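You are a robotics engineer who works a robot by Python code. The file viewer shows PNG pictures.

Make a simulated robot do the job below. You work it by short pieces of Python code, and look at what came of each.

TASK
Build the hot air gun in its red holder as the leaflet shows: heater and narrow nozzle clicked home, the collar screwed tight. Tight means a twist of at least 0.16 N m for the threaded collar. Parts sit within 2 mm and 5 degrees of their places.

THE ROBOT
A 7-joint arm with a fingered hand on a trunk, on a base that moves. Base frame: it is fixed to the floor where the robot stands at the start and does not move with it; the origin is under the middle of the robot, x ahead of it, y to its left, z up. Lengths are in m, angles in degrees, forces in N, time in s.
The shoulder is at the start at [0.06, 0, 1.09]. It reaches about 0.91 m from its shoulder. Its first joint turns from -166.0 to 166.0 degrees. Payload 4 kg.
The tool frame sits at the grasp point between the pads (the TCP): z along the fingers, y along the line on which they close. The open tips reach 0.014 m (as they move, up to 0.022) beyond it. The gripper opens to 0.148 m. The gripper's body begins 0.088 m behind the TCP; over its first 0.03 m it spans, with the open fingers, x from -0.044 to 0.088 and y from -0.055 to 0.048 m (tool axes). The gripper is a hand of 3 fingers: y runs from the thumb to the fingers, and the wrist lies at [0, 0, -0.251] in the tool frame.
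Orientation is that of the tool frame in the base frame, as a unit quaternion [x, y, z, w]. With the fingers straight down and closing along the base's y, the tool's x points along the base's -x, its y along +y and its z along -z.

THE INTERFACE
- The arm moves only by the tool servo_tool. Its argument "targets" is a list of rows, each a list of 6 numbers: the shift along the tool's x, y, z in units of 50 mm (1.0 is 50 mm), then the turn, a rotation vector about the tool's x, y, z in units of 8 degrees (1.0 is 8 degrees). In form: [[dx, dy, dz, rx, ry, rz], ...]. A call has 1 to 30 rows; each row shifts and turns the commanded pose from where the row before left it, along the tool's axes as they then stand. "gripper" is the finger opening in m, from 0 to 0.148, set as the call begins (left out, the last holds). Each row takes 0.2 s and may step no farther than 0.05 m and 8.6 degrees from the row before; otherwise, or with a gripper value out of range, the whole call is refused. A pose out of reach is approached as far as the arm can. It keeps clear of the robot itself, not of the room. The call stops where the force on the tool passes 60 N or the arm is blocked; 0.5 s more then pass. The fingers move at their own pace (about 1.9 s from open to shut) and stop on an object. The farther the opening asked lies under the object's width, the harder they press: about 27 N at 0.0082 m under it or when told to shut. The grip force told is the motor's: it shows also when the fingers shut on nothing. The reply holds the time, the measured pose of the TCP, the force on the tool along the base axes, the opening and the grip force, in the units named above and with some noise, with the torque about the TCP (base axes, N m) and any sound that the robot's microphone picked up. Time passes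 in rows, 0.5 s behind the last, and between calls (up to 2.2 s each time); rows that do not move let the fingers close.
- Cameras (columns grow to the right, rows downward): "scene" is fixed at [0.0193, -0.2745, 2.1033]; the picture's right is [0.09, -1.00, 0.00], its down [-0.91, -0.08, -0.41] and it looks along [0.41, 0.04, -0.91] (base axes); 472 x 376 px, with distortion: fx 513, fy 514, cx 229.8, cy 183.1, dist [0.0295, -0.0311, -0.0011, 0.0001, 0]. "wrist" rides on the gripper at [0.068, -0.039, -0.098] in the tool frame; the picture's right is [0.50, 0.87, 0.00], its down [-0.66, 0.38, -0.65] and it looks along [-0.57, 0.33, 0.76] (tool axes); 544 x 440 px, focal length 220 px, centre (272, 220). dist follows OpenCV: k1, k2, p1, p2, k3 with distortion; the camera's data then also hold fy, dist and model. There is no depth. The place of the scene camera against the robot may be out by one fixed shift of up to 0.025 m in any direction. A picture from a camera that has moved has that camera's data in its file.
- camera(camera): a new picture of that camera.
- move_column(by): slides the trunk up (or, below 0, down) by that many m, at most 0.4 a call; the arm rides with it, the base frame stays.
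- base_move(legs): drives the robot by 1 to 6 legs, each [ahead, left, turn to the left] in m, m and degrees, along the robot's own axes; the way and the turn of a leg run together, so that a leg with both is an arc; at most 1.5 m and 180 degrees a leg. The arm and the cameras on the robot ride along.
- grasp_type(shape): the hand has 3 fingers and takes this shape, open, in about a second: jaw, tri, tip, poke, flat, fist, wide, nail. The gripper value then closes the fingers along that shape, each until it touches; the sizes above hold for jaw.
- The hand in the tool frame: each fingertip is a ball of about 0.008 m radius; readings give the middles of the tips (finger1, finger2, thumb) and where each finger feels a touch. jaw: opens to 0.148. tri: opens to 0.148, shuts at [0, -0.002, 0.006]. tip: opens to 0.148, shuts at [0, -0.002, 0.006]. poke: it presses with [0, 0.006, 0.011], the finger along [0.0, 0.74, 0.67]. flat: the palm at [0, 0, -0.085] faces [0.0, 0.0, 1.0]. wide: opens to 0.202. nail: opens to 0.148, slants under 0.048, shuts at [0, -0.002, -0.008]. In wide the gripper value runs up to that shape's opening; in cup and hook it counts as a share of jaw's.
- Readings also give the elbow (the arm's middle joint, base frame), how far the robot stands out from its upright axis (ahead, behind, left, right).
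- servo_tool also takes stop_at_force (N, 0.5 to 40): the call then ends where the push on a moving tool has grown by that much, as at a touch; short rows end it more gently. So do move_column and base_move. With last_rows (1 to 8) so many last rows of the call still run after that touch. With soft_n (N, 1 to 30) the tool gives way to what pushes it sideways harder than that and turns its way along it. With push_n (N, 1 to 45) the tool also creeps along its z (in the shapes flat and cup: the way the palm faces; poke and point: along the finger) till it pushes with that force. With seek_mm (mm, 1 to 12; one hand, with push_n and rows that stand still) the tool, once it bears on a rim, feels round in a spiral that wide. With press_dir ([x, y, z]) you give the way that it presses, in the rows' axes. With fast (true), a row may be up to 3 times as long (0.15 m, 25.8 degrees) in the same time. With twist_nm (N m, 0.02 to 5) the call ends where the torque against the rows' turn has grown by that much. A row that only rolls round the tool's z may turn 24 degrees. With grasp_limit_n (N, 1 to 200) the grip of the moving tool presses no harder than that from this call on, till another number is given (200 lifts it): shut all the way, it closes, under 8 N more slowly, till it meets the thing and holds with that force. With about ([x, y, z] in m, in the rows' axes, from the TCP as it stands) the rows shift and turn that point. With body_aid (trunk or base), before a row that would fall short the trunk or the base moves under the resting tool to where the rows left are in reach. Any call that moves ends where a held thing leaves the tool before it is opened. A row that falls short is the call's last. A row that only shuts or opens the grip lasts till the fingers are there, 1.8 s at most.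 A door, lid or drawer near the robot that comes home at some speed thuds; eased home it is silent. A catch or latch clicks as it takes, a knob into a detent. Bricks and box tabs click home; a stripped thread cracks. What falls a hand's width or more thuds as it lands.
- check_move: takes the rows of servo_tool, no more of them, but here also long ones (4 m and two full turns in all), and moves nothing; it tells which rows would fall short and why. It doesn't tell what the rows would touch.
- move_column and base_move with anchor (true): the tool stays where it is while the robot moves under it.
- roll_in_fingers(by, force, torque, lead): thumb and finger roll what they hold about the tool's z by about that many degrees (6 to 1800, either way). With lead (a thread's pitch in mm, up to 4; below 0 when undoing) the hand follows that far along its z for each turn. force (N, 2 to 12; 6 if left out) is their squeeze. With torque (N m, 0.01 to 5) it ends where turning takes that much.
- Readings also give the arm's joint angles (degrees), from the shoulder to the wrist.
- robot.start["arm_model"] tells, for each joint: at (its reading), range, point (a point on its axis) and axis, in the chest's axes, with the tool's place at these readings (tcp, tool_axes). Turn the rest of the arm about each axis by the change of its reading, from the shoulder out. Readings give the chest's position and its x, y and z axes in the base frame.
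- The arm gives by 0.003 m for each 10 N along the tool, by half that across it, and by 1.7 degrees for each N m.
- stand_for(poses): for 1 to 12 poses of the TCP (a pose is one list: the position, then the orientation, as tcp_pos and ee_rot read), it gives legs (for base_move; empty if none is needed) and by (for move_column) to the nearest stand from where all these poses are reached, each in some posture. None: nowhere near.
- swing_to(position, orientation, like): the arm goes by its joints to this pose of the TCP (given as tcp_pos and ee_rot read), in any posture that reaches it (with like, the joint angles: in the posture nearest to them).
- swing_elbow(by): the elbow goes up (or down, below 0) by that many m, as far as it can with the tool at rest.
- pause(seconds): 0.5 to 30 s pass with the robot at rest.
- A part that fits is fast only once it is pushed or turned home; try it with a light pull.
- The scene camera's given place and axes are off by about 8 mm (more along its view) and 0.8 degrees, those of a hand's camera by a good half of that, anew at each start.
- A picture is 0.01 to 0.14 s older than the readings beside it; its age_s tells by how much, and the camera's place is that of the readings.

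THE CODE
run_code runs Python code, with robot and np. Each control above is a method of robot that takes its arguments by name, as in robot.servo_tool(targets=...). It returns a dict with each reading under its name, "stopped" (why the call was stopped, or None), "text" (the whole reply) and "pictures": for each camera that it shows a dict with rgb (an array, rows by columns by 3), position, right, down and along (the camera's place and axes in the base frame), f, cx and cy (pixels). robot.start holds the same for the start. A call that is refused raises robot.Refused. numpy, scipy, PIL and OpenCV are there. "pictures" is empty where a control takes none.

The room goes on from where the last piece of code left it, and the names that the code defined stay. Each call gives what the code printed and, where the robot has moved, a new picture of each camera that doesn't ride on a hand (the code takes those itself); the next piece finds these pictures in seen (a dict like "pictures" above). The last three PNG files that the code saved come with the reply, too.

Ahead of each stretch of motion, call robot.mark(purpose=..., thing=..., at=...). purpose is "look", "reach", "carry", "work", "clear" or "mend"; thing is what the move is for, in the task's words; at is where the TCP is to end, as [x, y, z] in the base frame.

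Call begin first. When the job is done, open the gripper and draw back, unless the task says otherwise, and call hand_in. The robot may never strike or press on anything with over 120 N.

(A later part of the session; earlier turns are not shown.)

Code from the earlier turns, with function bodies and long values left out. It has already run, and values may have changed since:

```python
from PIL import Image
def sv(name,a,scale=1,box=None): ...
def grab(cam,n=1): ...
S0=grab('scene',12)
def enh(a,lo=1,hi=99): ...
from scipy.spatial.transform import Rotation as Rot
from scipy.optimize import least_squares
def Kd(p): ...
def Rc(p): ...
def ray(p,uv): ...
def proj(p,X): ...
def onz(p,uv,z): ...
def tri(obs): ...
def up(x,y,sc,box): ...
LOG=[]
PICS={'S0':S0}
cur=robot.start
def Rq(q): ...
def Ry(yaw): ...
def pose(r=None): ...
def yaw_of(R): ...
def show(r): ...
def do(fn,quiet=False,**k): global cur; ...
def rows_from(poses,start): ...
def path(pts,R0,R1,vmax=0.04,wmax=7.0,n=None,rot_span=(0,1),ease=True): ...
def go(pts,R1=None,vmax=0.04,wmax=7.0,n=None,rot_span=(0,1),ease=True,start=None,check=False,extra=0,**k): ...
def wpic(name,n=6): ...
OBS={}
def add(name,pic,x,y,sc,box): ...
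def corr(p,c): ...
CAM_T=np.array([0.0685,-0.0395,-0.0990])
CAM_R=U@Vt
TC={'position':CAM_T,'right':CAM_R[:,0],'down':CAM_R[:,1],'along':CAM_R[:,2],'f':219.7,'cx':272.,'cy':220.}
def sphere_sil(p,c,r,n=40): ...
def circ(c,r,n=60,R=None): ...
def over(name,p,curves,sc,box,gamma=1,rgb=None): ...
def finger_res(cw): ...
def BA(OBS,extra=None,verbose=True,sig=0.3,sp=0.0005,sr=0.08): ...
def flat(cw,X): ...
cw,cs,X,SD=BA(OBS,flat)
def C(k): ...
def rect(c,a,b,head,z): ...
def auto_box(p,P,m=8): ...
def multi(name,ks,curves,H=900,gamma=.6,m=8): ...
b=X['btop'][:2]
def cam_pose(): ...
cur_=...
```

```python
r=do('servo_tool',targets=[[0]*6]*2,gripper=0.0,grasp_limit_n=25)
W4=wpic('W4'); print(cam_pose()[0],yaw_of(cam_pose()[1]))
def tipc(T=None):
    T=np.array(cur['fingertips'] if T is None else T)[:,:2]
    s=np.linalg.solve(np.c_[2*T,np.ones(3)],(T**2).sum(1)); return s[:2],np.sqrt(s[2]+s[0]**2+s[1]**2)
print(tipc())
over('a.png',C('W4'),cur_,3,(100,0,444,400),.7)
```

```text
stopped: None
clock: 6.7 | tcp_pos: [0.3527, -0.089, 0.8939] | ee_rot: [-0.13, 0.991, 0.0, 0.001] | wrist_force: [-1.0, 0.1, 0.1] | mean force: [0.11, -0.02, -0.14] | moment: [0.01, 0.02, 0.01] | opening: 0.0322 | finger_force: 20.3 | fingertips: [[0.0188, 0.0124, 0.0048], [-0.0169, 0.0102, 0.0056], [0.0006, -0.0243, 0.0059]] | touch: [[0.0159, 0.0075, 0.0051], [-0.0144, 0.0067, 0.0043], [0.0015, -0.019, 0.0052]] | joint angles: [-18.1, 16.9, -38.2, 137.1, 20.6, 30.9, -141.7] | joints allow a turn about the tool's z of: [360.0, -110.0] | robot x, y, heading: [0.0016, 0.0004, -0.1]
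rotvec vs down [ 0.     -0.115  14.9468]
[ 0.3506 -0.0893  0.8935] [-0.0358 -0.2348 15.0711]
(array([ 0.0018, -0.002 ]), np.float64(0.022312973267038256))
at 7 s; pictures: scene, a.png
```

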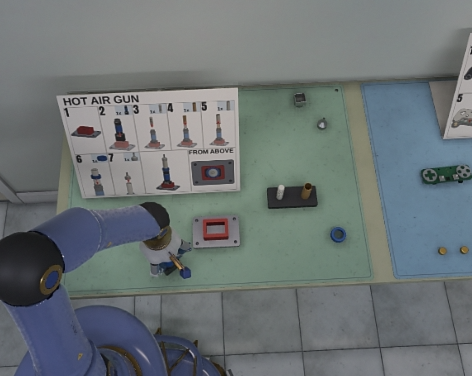

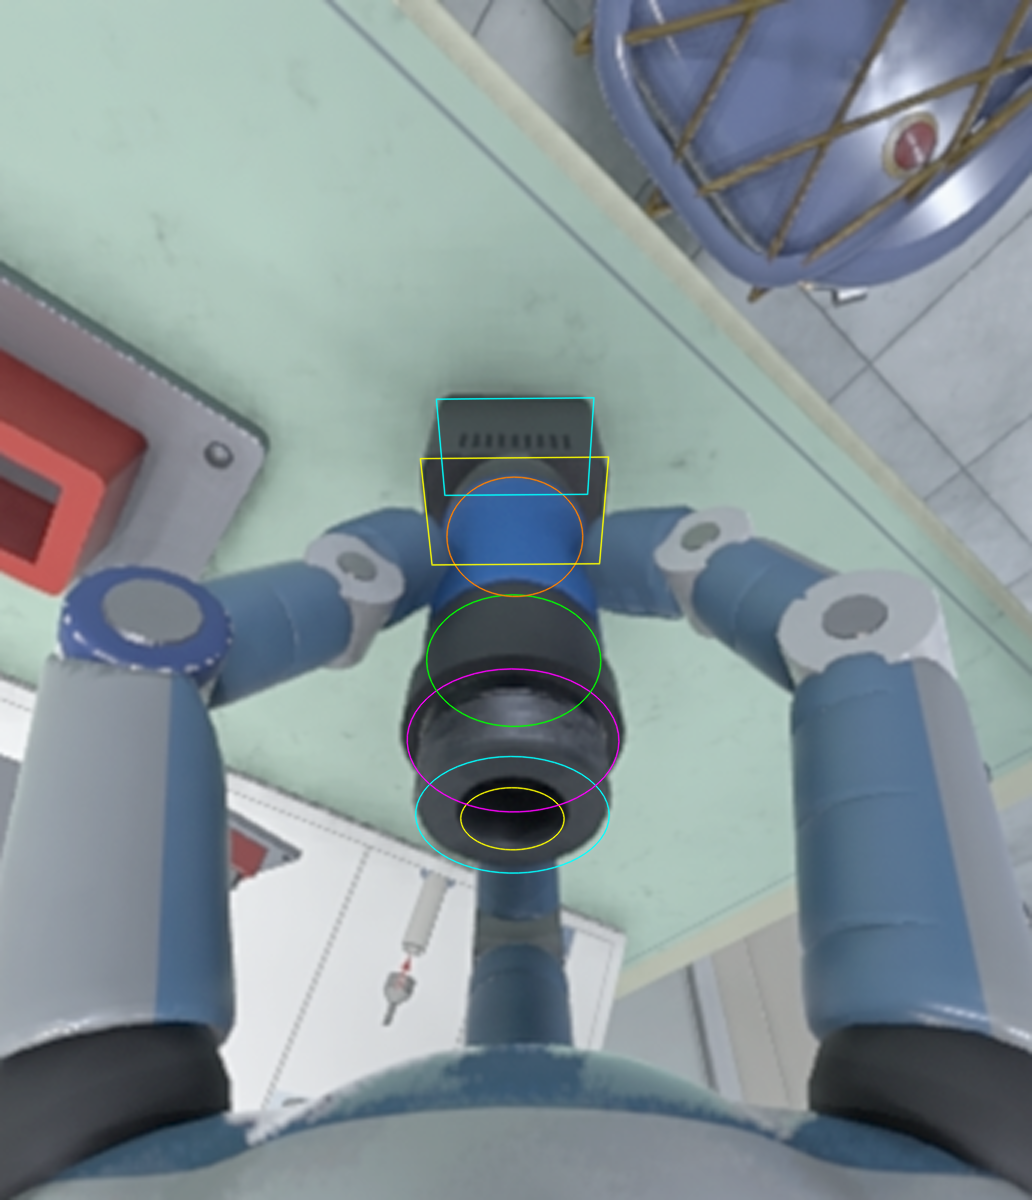

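```python
off=np.array([0.0018,-0.002,0])
HC=np.mean([X[k] for k in('pFR','pFL','pBL','pBR')],0); print(HC)
R1=Ry(-23.3); t=HC-R1.apply(off); t[2]=0.894+(0.846-0.804)
robot.mark(purpose='carry',thing='hot air gun body into the red holder',at=[float(t[0]),float(t[1]),0.899])
p0,R0=cam_pose()
go([p0+[0.002,-0.002,0.03],p0+[0.03,-0.03,0.055],[t[0]-0.02,t[1]+0.02,0.948],t],R1,vmax=0.025,rot_span=(0.15,0.95),start=(p0,R0))
W5=wpic('W5'); print(t,cam_pose()[0],yaw_of(cam_pose()[1]),tipc())
sv('a.png',W5['rgb'],2.5)
sv('b.png',np.clip((W5['rgb']/255.)**0.7*255,0,255).astype(np.uint8),7,(190,70,360,210))
```

```text
[ 0.4519 -0.1942  0.8363]
stopped: None
clock: 9.3 | tcp_pos: [0.457, -0.1938, 0.936] | ee_rot: [0.204, 0.979, 0.002, -0.001] | wrist_force: [0.2, 0.4, -2.2] | moment: [0.02, 0.02, -0.04] | opening: 0.0323 | finger_force: 25.2 | fingertips: [[0.0188, 0.0124, 0.0048], [-0.0163, 0.0099, 0.0039], [-0.0005, -0.0223, 0.0046]] | touch: [[0.0158, 0.0081, 0.005], [-0.0119, 0.0069, 0.004], [0.0015, -0.019, 0.0051]] | joint angles: [-9.0, 33.2, -45.5, 106.7, 29.6, 52.7, -117.0] | joints allow a turn about the tool's z of: [320.0, -130.0] | robot x, y, heading: [0.0016, 0.0004, -0.1]
rotvec vs down [  0.2308   0.1154 -23.5412]
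rows 11 err mm [ 2.7011 -0.7418  0.    ]
[ 0.4543 -0.1931  0.936 ] [ 0.4577 -0.1929  0.9368] [  0.1622   0.0236 -23.5059] (array([ 0.0021, -0.001 ]), np.float64(0.02142168045347576))
at 9 s; pictures: scene, a.png, b.png
```

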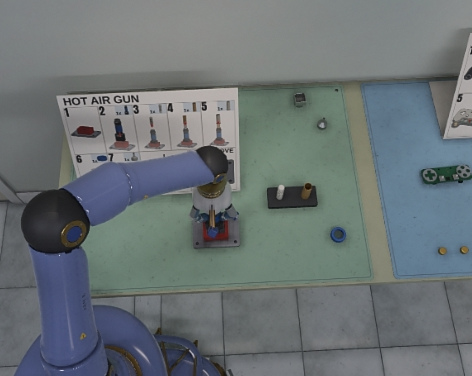

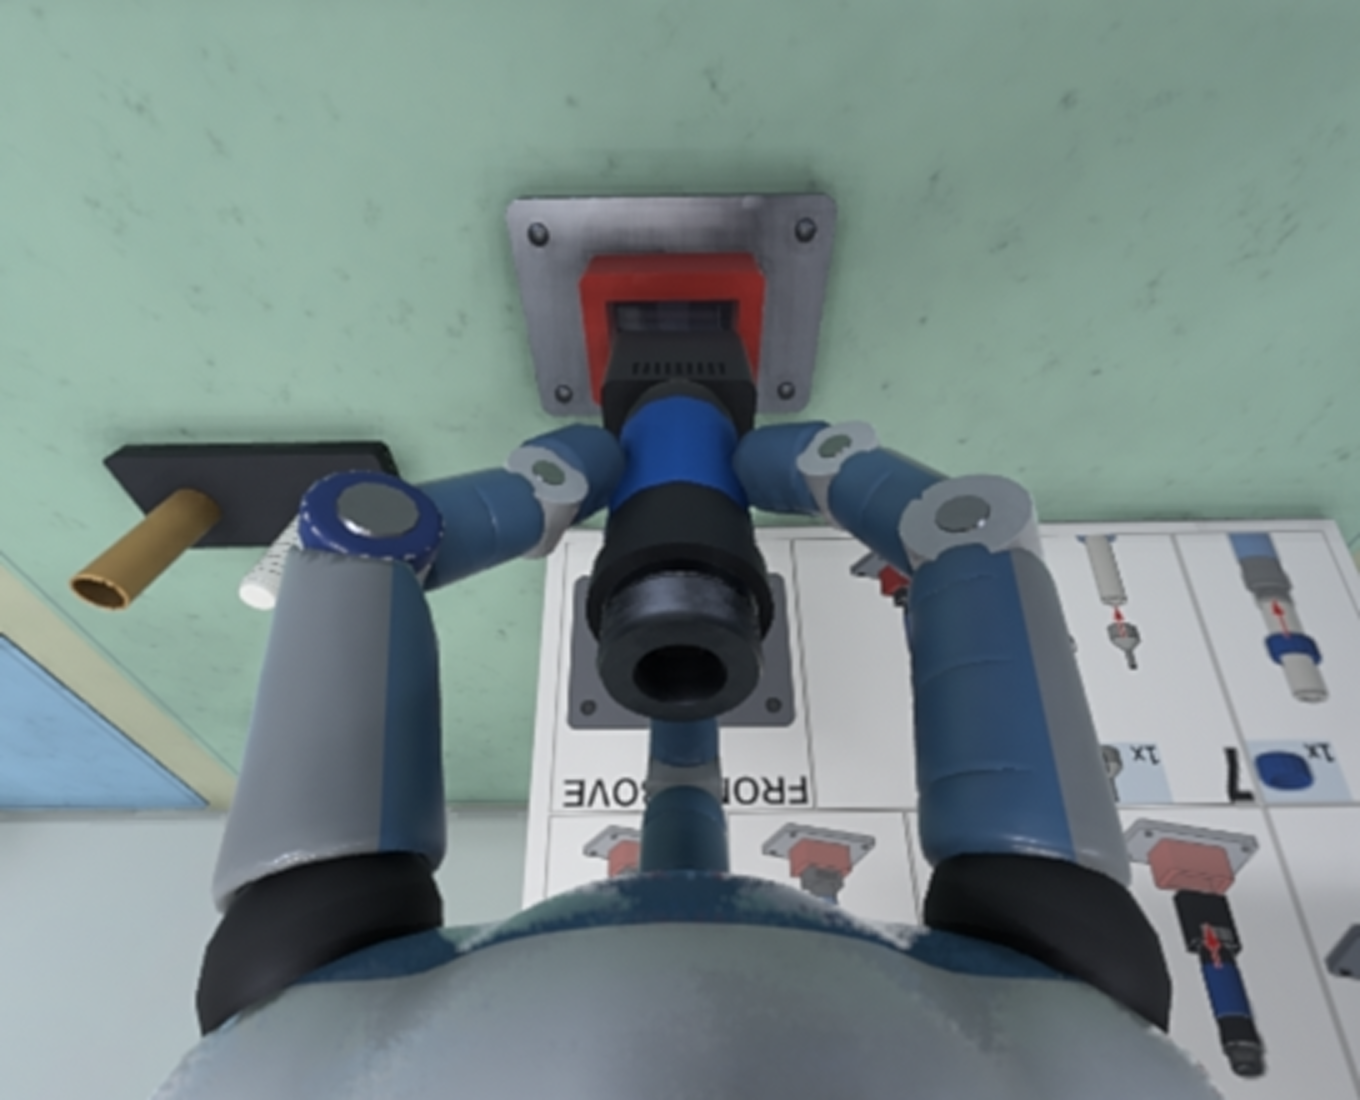

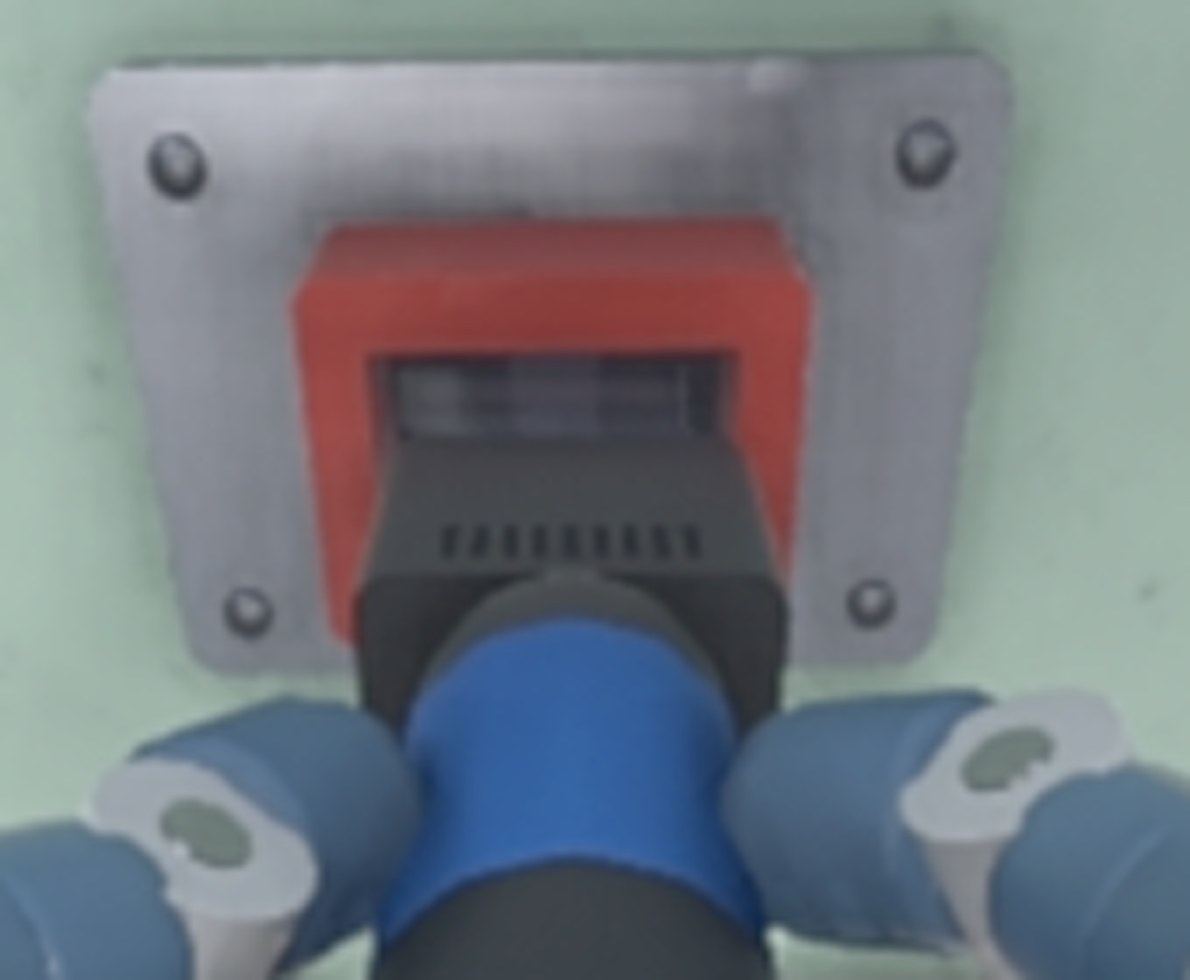

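```python
for n,(x,y) in {'sFR':(177,166),'sFL':(925,154),'sBR':(248,613),'sBL':(871,603),'pFR':(366,354),'pFL':(741,349)}.items(): add(n,'W5',x,y,7,(190,70))
add('sFL','W3',219,454,3,(100,0)); add('btop','W3',519,810,3,(100,0))
cw,cs,X,SD=BA(OBS,flat)
for n in X: print(n,X[n],SD[n]*1e3)
HC=np.mean([X[k] for k in('pFR','pFL','pBL','pBR')],0); HS=np.mean([X[k] for k in('sFR','sFL','sBL','sBR')],0); print(HC,HS)
d=X['sFL']+X['sBL']-X['sFR']-X['sBR']; print(np.degrees(np.arctan2(d[1],d[0]))-90)
sv('a.png',np.clip((W5['rgb']/255.)**0.5*255,0,255).astype(np.uint8),14,(232,110,312,180))
sv('b.png',np.clip((W5['rgb']/255.)**0.5*255,0,255).astype(np.uint8),10,(227,185,317,295))
```

```text
cost 20.833358615408567 cw mm [-0.1604  1.695  -0.4411] [0.4851 0.4538 0.4399] deg [ 0.4172  0.0987 -0.0155] [0.1305 0.145  0.1478]
cs mm [-4.097  -0.0043 40.1659] deg [-0.6619 -0.0061  0.1897]
{'S0': 0.17, 'W0': 0.16, 'W1': 0.23, 'W2': 0.15, 'W3': 0.06, 'W5': 0.16}
S0 [-0.  0. -0.] [-0. -0.  0.]
W0 [-0.16 -0.14 -0.04] [ 0.02 -0.04  0.  ]
W1 [ 0.32  0.31 -0.4 ] [-0.05  0.01 -0.01]
W2 [-0.05 -0.37  0.05] [0.03 0.   0.01]
W3 [-0.85  0.3   0.02] [-0.02 -0.03 -0.01]
W5 [ 0.54 -0.43  0.08] [0.03 0.06 0.01]
sFR [ 0.4279 -0.2478  0.8071] [0.8242 0.6651 1.1987]
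sFL [ 0.4153 -0.1505  0.8071] [0.7509 0.6112 1.1898]
sBR [ 0.4895 -0.24    0.8071] [1.0385 0.704  1.2073]
sBL [ 0.4769 -0.1427  0.8071] [0.9677 0.6892 1.207 ]
btop [ 0.3521 -0.0884  0.935 ] [0.6308 0.639  0.9254]
pFR [ 0.4402 -0.2198  0.8352] [0.8255 0.5992 1.2102]
pFL [ 0.4341 -0.1742  0.8352] [0.7959 0.5747 1.2111]
pBL [ 0.4639 -0.1699  0.8352] [0.9628 0.6156 1.2198]
pBR [ 0.4698 -0.2156  0.8352] [1.0603 0.7077 1.2211]
[ 0.452  -0.1949  0.8352] [ 0.4524 -0.1953  0.8071]
7.385080379626785
at 9 s; pictures: a.png, b.png
```

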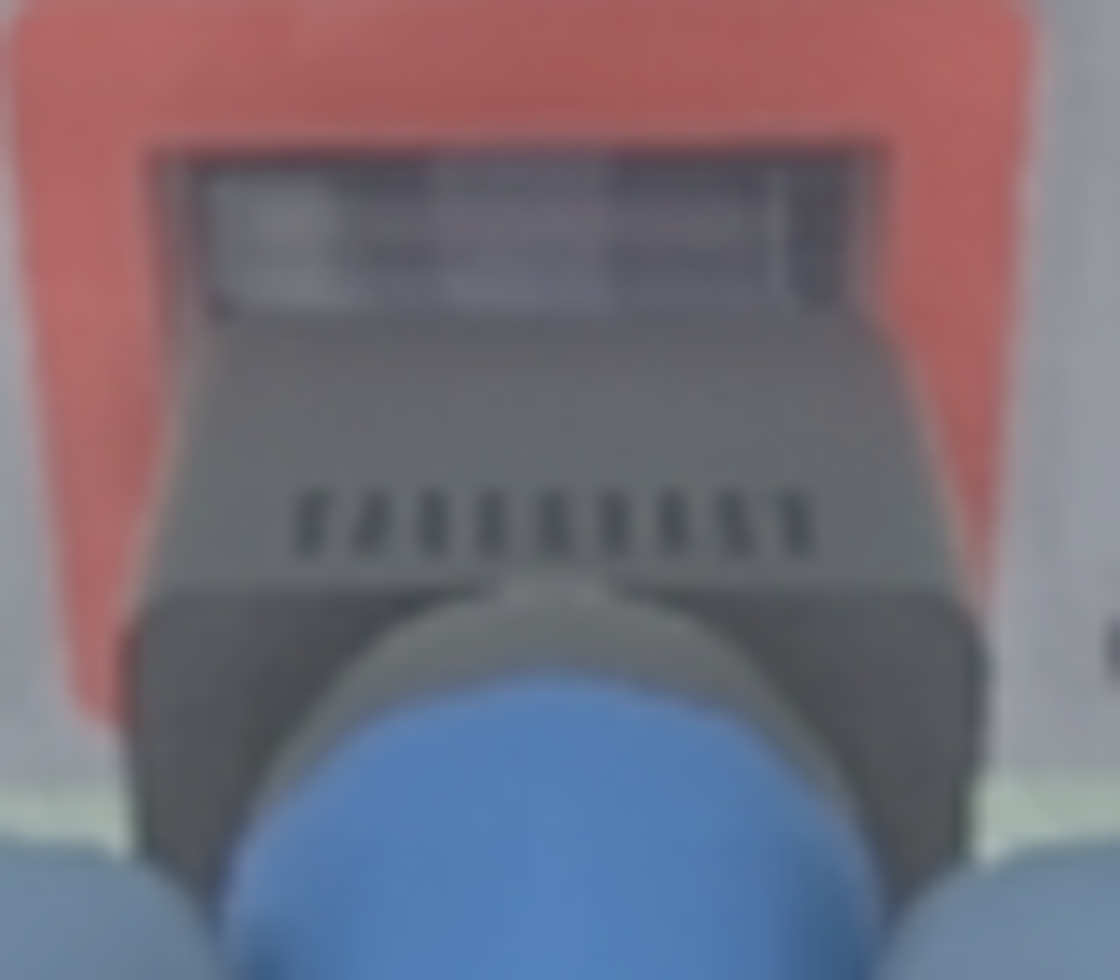

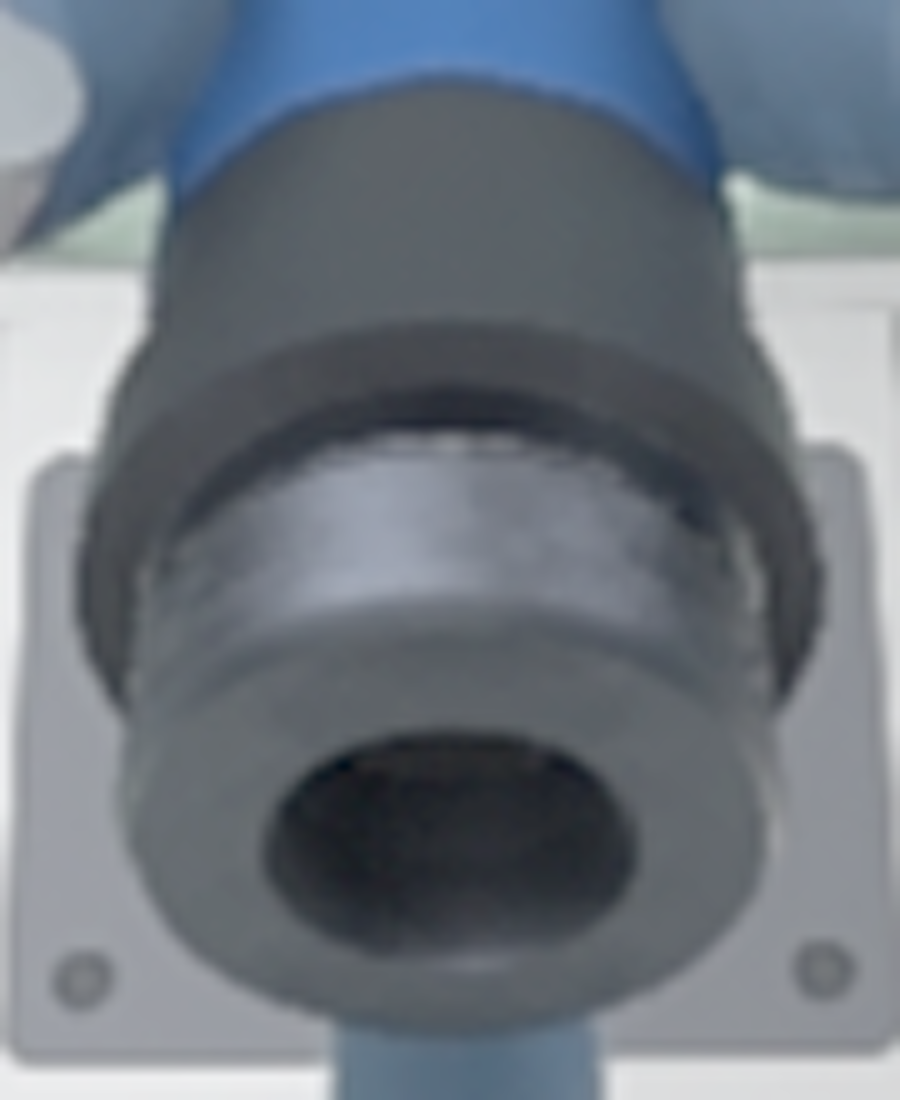

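```python
p=C('W5'); pt,Rt=cam_pose(); dz=pt[2]-0.8935
B=(232,110)
for nm,pts,z in (('top face front',[(170,590),(930,592)],0.843+dz),('top face sides',[(120,680),(990,680)],0.843+dz),('bottom front',[(230,315),(850,312)],0.8025+dz),('pocket',[(152,150),(886,139)],HC[2])):
    P=np.array([onz(p,up(x,y,14,B),z) for x,y in pts]); Q=Rot.from_euler('z',-7.4,degrees=True).apply(P-HC)
    print(nm,Q[:,:2].ravel()*1e3,'head',np.degrees(np.arctan2(-(Q[1,0]-Q[0,0]),Q[1,1]-Q[0,1])))
P=onz(p,up(451,846,10,(227,185)),0.935+dz); print('top',Rot.from_euler('z',-7.4,degrees=True).apply(P-HC)*1e3)
P=pt+Rt.apply([0.0021,-0.001,0]); print('grip',Rot.from_euler('z',-7.4,degrees=True).apply(P-HC)*1e3)
p3=C('W3'); b=X['btop']
for z in (0.800,0.803,0.806):
    P=np.array([onz(p3,up(x,y,3,(100,0)),z) for x,y in [(447,391),(585,390)]]); print(z,Rot.from_euler('z',-45.7,degrees=True).apply(P-b)[:,:2].ravel()*1e3)
for z in (0.840,0.843,0.846):
    P=np.array([onz(p3,up(x,y,3,(100,0)),z) for x,y in [(447,455),(585,454)]]); print(z,Rot.from_euler('z',-45.7,degrees=True).apply(P-b)[:,:2].ravel()*1e3)
```

```text
top face front [ -7.8171 -18.4994  -7.0812  20.244 ] head -1.0882303294111701
top face sides [ -3.0062 -21.5738  -2.265   23.6633] head -0.9386887635841469
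bottom front [ -7.8627 -18.6492  -7.441   19.1439] head -0.6392994876329283
pocket [-14.4045 -23.7912 -14.3354  21.856 ] head -0.08680024765786082
top [  6.2279   0.987  143.1552]
grip [  3.5823   1.4368 101.6546]
0.8 [-15.8457 -19.5792 -15.7669  20.0152]
0.803 [-16.8381 -19.2526 -16.7605  19.7296]
0.806 [-17.8305 -18.926  -17.7541  19.4441]
0.84 [-13.9317 -16.4208 -13.8874  17.076 ]
0.843 [-15.2191 -16.0709 -15.1756  16.7735]
0.846 [-16.5065 -15.7211 -16.4639  16.471 ]
at 9 s; pictures: none, as the robot has not moved
```

```python
TCc=corr(TC,cw)
def body_tool(c,ztop):
    R=Rot.from_euler('z',-30,degrees=True)
    return [circ([*c,ztop],.0075),circ([*c,ztop],.0135),circ([*c,ztop+.014],.0175),circ([*c,ztop+.033],.016),circ([*c,ztop+.078],.016),rect(c,.0295,.045,-30,ztop+.092),rect(c,.0295,.045,-30,ztop+.134)]
cv=[sphere_sil(TCc,t.copy(),0.009) for t in W5['tips']]+body_tool((0.002,-0.0012),-0.0415)
over('a.png',TCc,cv,6,(180,110,364,300),.6,W5['rgb'])
cv=[sphere_sil(TCc,t.copy(),0.009) for t in W4['tips']]+body_tool((0.002,-0.0012),-0.0435)
over('b.png',TCc,cv,6,(180,110,364,300),.6,W4['rgb'])
```

```text
at 9 s; pictures: a.png, b.png
```

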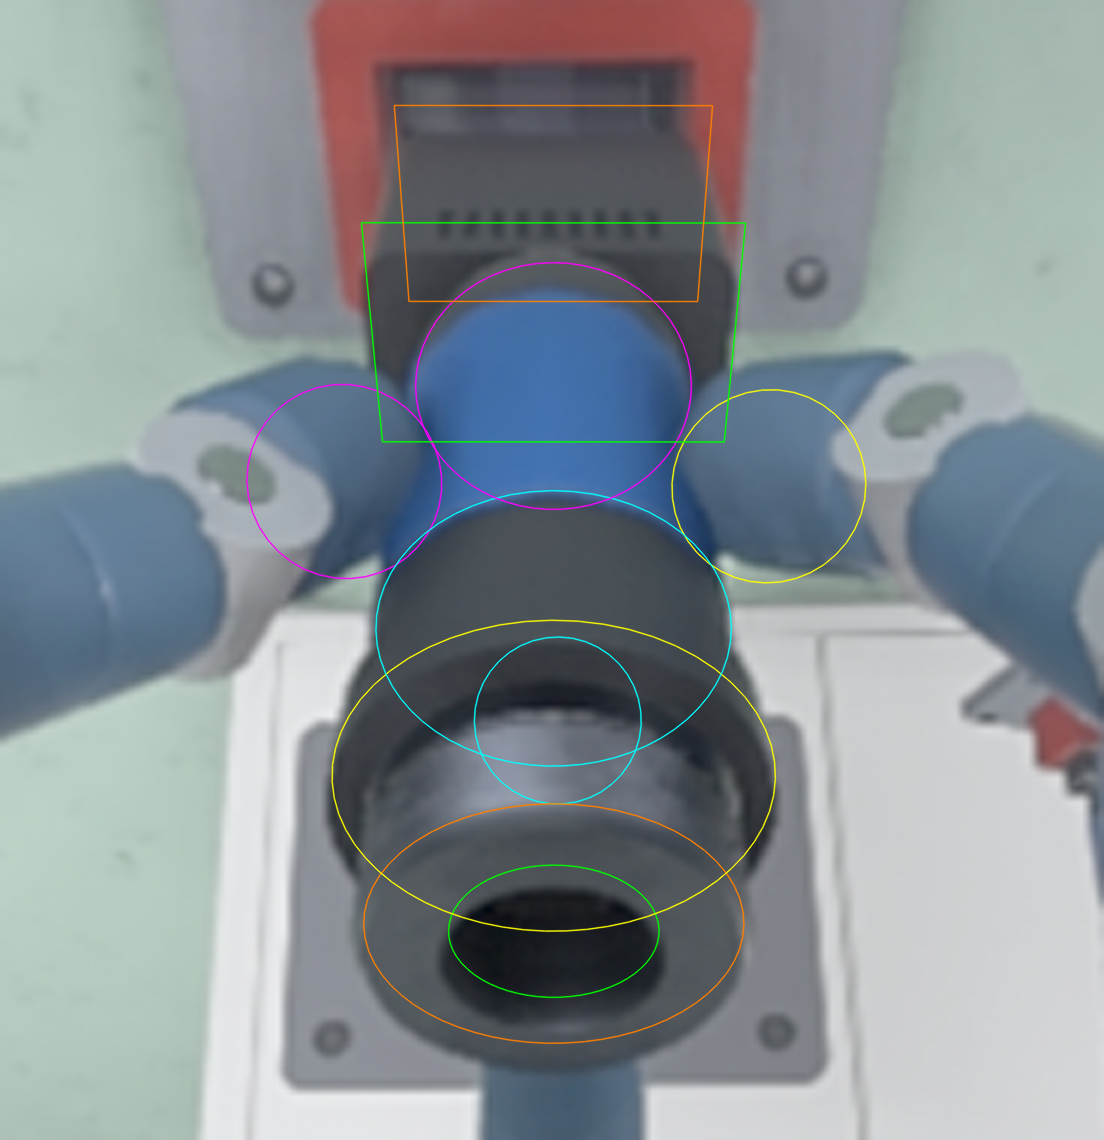

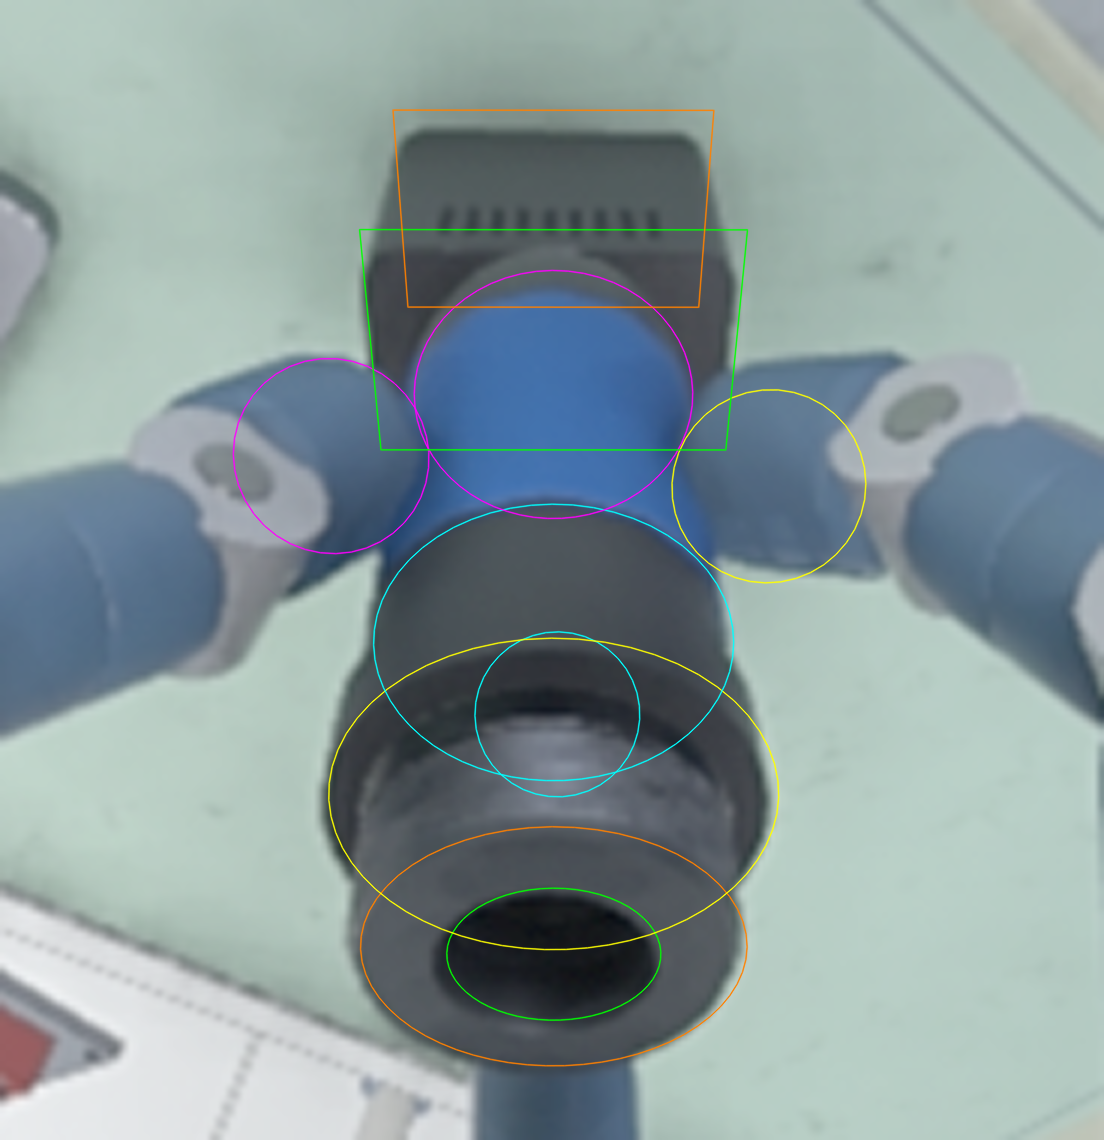

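```python
RH=Rot.from_euler('z',7.4,degrees=True)
def rel(ds,rots=None,**k):
    # ds: cumulative base-frame shifts, rots: cumulative base-frame rotvecs in degrees
    p0,R0=cam_pose(); ps=[]
    for i,d in enumerate(ds):
        ps.append((p0+np.array(d,float),(Rot.from_rotvec(rots[i],degrees=True) if rots is not None else Rot.identity())*R0))
    r=do('servo_tool',targets=rows_from(ps,(p0,R0)),**k); p1,R1=cam_pose()
    print('cam tcp',p1,yaw_of(R1),'moved mm',(p1-p0)*1e3); return r
d=RH.apply([-0.0065,-0.0014,0])
ds=[d*0.6,d+[0,0,-0.001]]+[d+[0,0,-z] for z in (0.003,0.006,0.009,0.012,0.016,0.020,0.025,0.030,0.034,0.037,0.040,0.043,0.046)]
rel(ds,[[0,0,.5]]+[[0,0,.8]]*(len(ds)-1),stop_at_force=4)
W6=wpic('W6')
sv('b.png',np.clip((W6['rgb']/255.)**0.6*255,0,255).astype(np.uint8),6,(180,70,364,300))
```

```text
stopped: stopped in row 6: the force on the tool changed by as much as was asked; the commanded pose now lies on the row's line, as far along as the tool got
clock: 11.2 | tcp_pos: [0.4518, -0.198, 0.9284] | ee_rot: [0.196, 0.981, 0.001, 0.0] | wrist_force: [0.5, 0.1, 0.2] | moment: [-0.03, 0.01, 0.01] | opening: 0.0161 | finger_force: 25.0 | fingertips: [[0.0061, 0.0039, 0.0015], [-0.0024, -0.001, -0.0019], [0.0007, -0.01, 0.0022]] | joint angles: [-7.8, 33.3, -44.6, 108.0, 29.9, 51.0, -118.9] | joints allow a turn about the tool's z of: [320.0, -130.0] | robot x, y, heading: [0.0016, 0.0004, -0.1] | stopped in row 6: the force on the tool changed by as much as was asked; the commanded pose now lies on the row's line, as far along as the tool got
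rotvec vs down [  0.1153   0.     -22.5974]
cam tcp [ 0.4512 -0.1982  0.9282] [  0.1137  -0.0599 -22.6482] moved mm [-6.52   -5.2343 -8.6113]
at 12 s; pictures: scene, b.png
```

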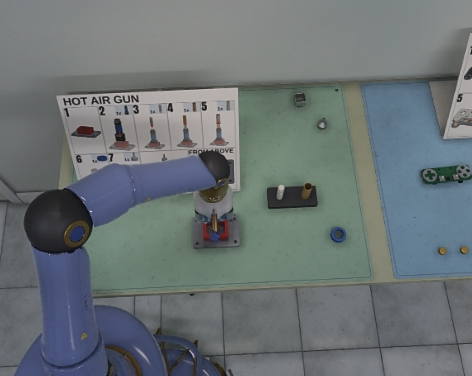

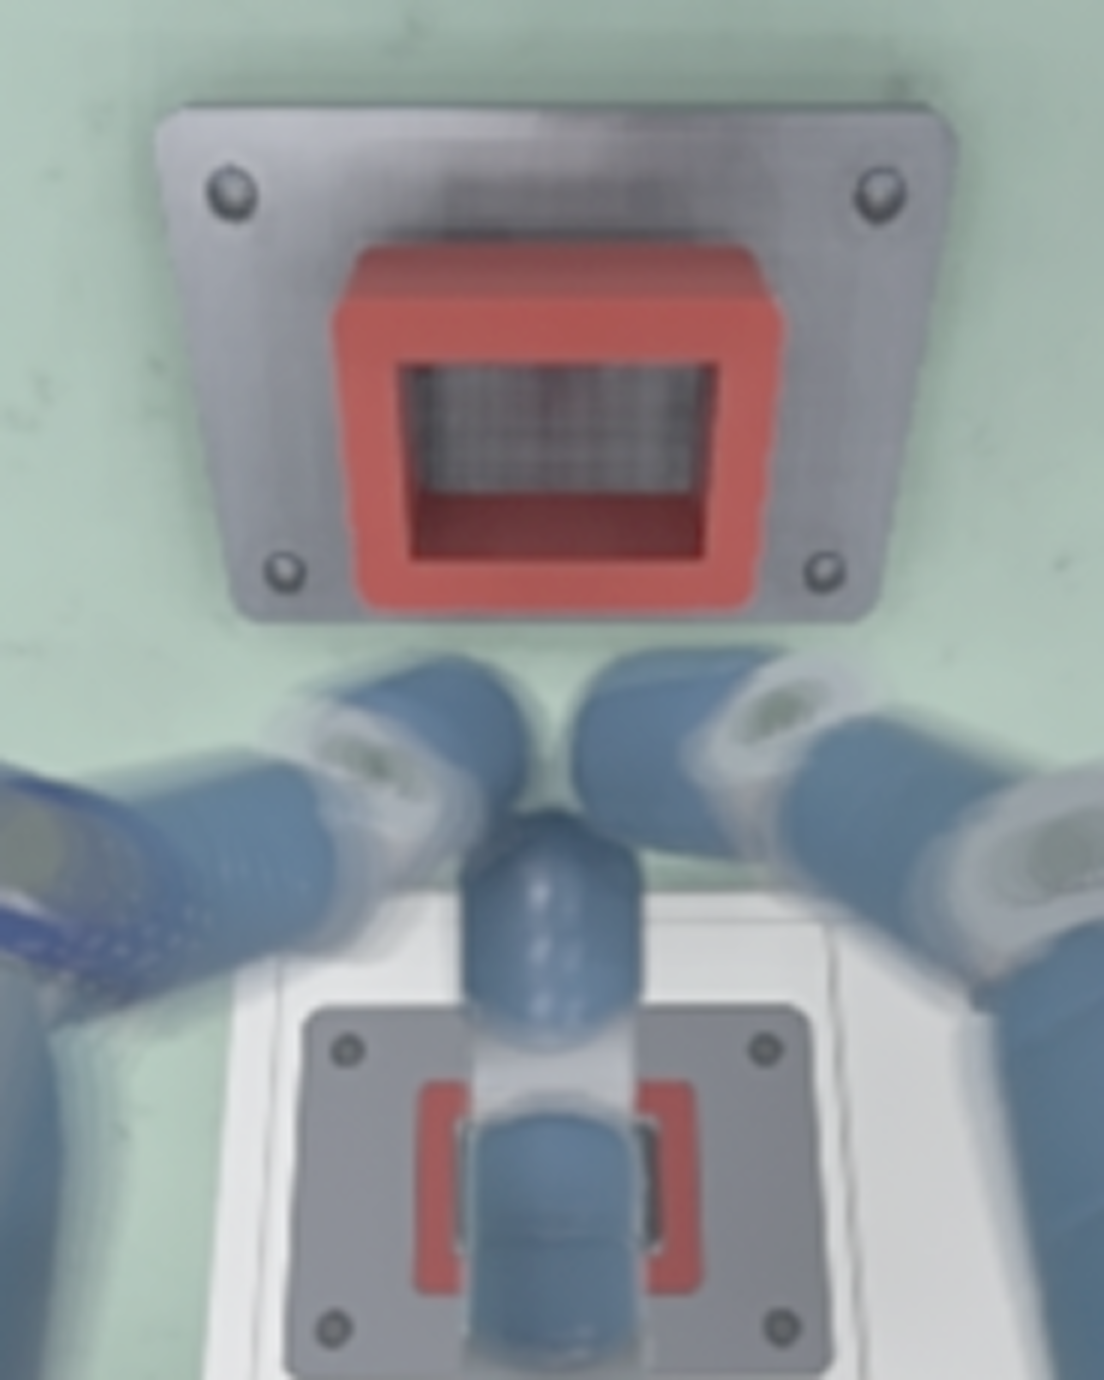

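```python
S1=grab('scene',6); W7=wpic('W7')
sv('a.png',S1['rgb'],3); sv('b.png',W7['rgb'],2.5)
print(cur['text'])
```

```text
clock: 11.2
tcp_pos: [0.4518, -0.198, 0.9284]
ee_rot: [0.196, 0.981, 0.001, 0.0]
wrist_force: [0.5, 0.1, 0.2]
moment: [-0.03, 0.01, 0.01]
opening: 0.0161
finger_force: 25.0
shape: jaw
fingertips: [[0.0061, 0.0039, 0.0015], [-0.0024, -0.001, -0.0019], [0.0007, -0.01, 0.0022]]
joint angles: [-7.8, 33.3, -44.6, 108.0, 29.9, 51.0, -118.9]
elbow: [0.2695, 0.0002, 1.3588]
joints allow a turn about the tool's z of: [320.0, -130.0]
trunk travel left (down, up): [-0.526, 0.064]
robot x, y, heading: [0.0016, 0.0004, -0.1]
stands out: [0.507, 0.285, 0.311, 0.261]
chest position: [0.0012, -0.0, 1.0911]
chest axes: [[1.0, 0.0, -0.0001], [0.0, 1.0, 0.0], [0.0001, 0.0, 1.0]]
stopped in row 6: the force on the tool changed by as much as was asked; the commanded pose now lies on the row's line, as far along as the tool got
at 13 s; pictures: a.png, b.png
```

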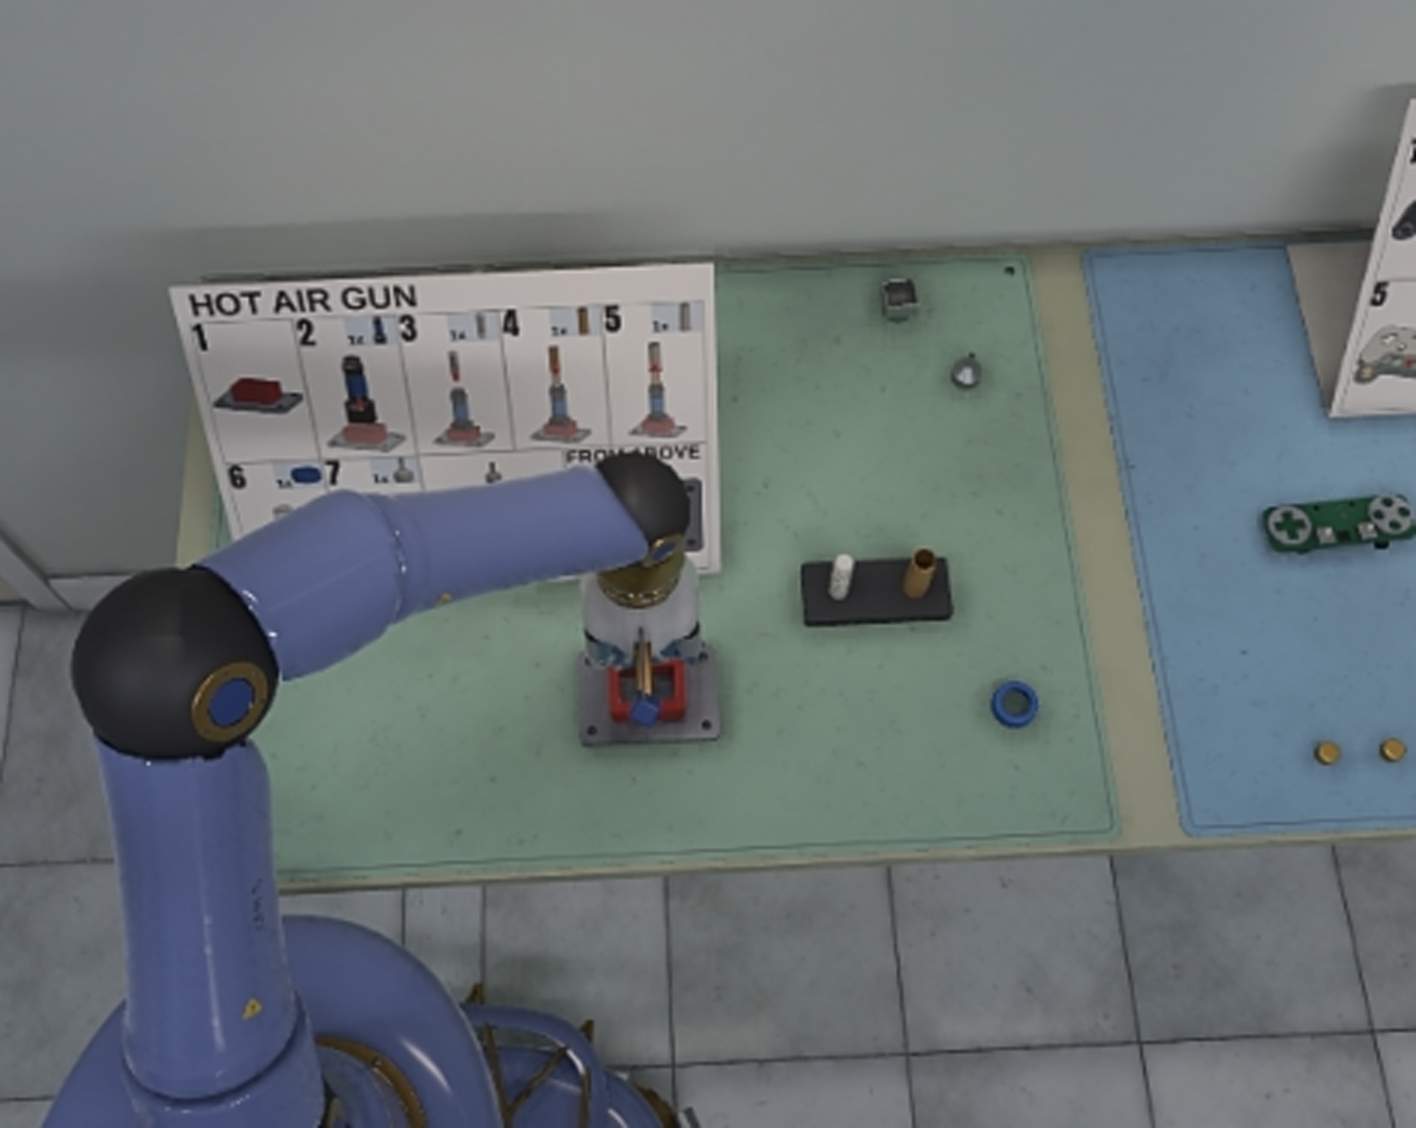

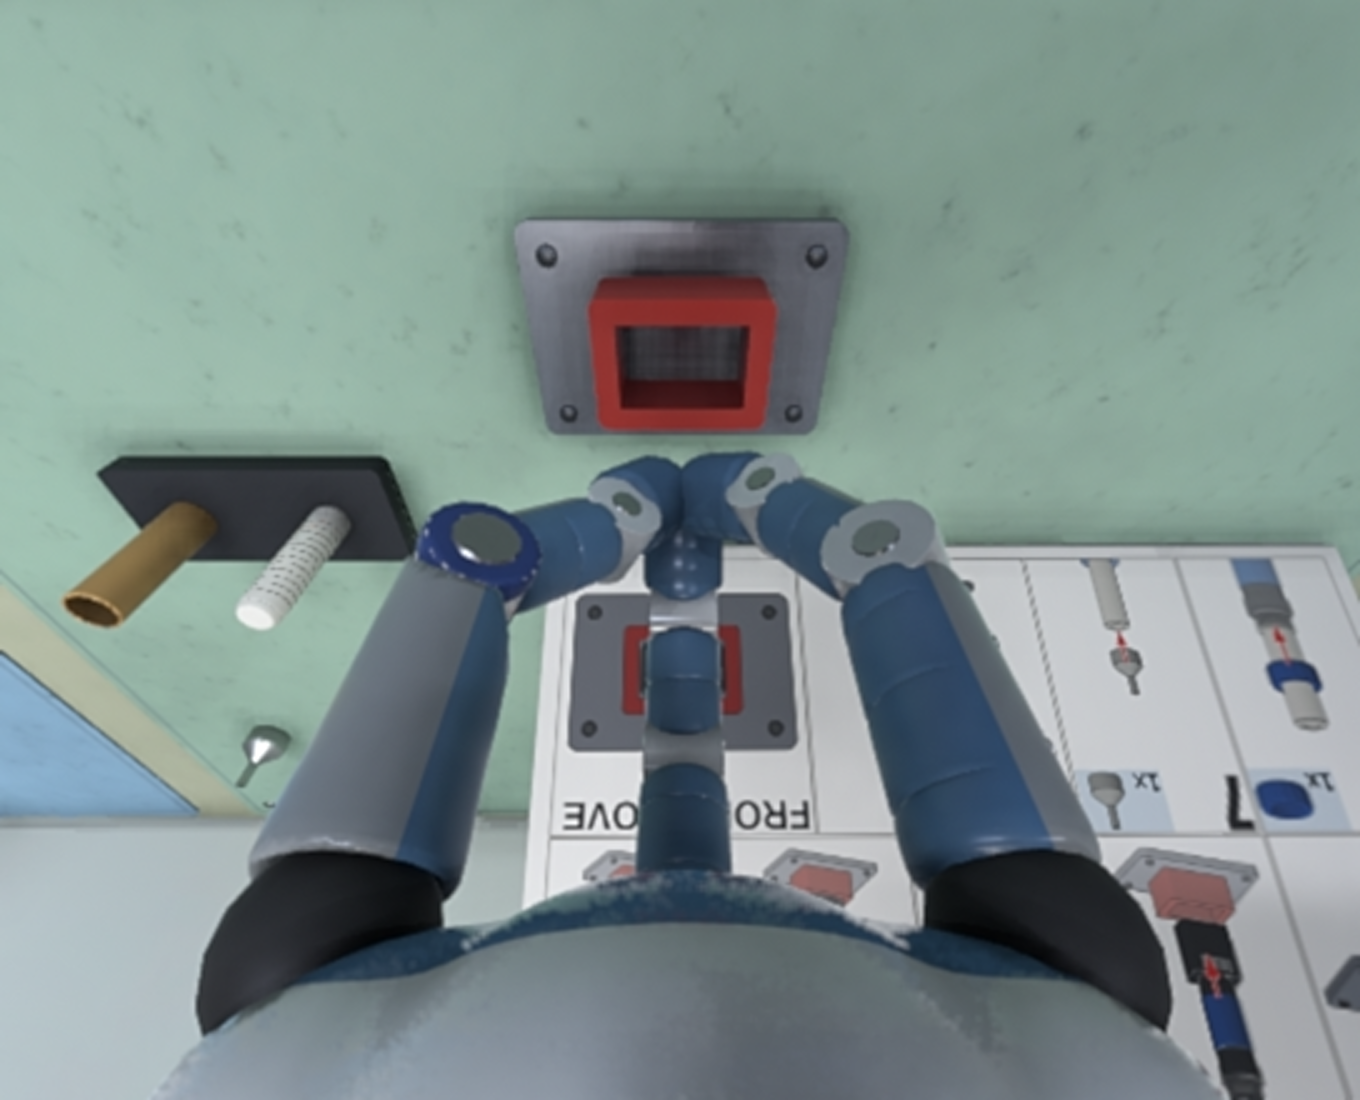

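```python
d=np.abs(W6['rgb'].astype(int)-W7['rgb'].astype(int)).sum(2)
sv('a.png',np.hstack([W6['rgb'],np.repeat(np.clip(d*4,0,255).astype(np.uint8)[...,None],3,2)]),1.7)
d=np.abs(S1['rgb'].astype(int)-S0['rgb'].astype(int)).sum(2)
d2=np.abs(S1['rgb'].astype(int)-seen['scene']['rgb'].astype(int)).sum(2)
sv('b.png',np.hstack([np.repeat(np.clip(x*4,0,255).astype(np.uint8)[...,None],3,2) for x in (d,d2)]),2)
print(LOG[-1][2].keys(), LOG[-1][2]['pictures'].keys())
```

```text
dict_keys(['stopped', 'text', 'clock', 'tcp_pos', 'ee_rot', 'wrist_force', 'moment', 'opening', 'finger_force', 'shape', 'fingertips', 'joint angles', 'elbow', "joints allow a turn about the tool's z of", 'trunk travel left (down, up)', 'robot x, y, heading', 'stands out', 'chest position', 'chest axes', 'stopped in row 6', 'pictures']) dict_keys([])
at 13 s; pictures: a.png, b.png
```

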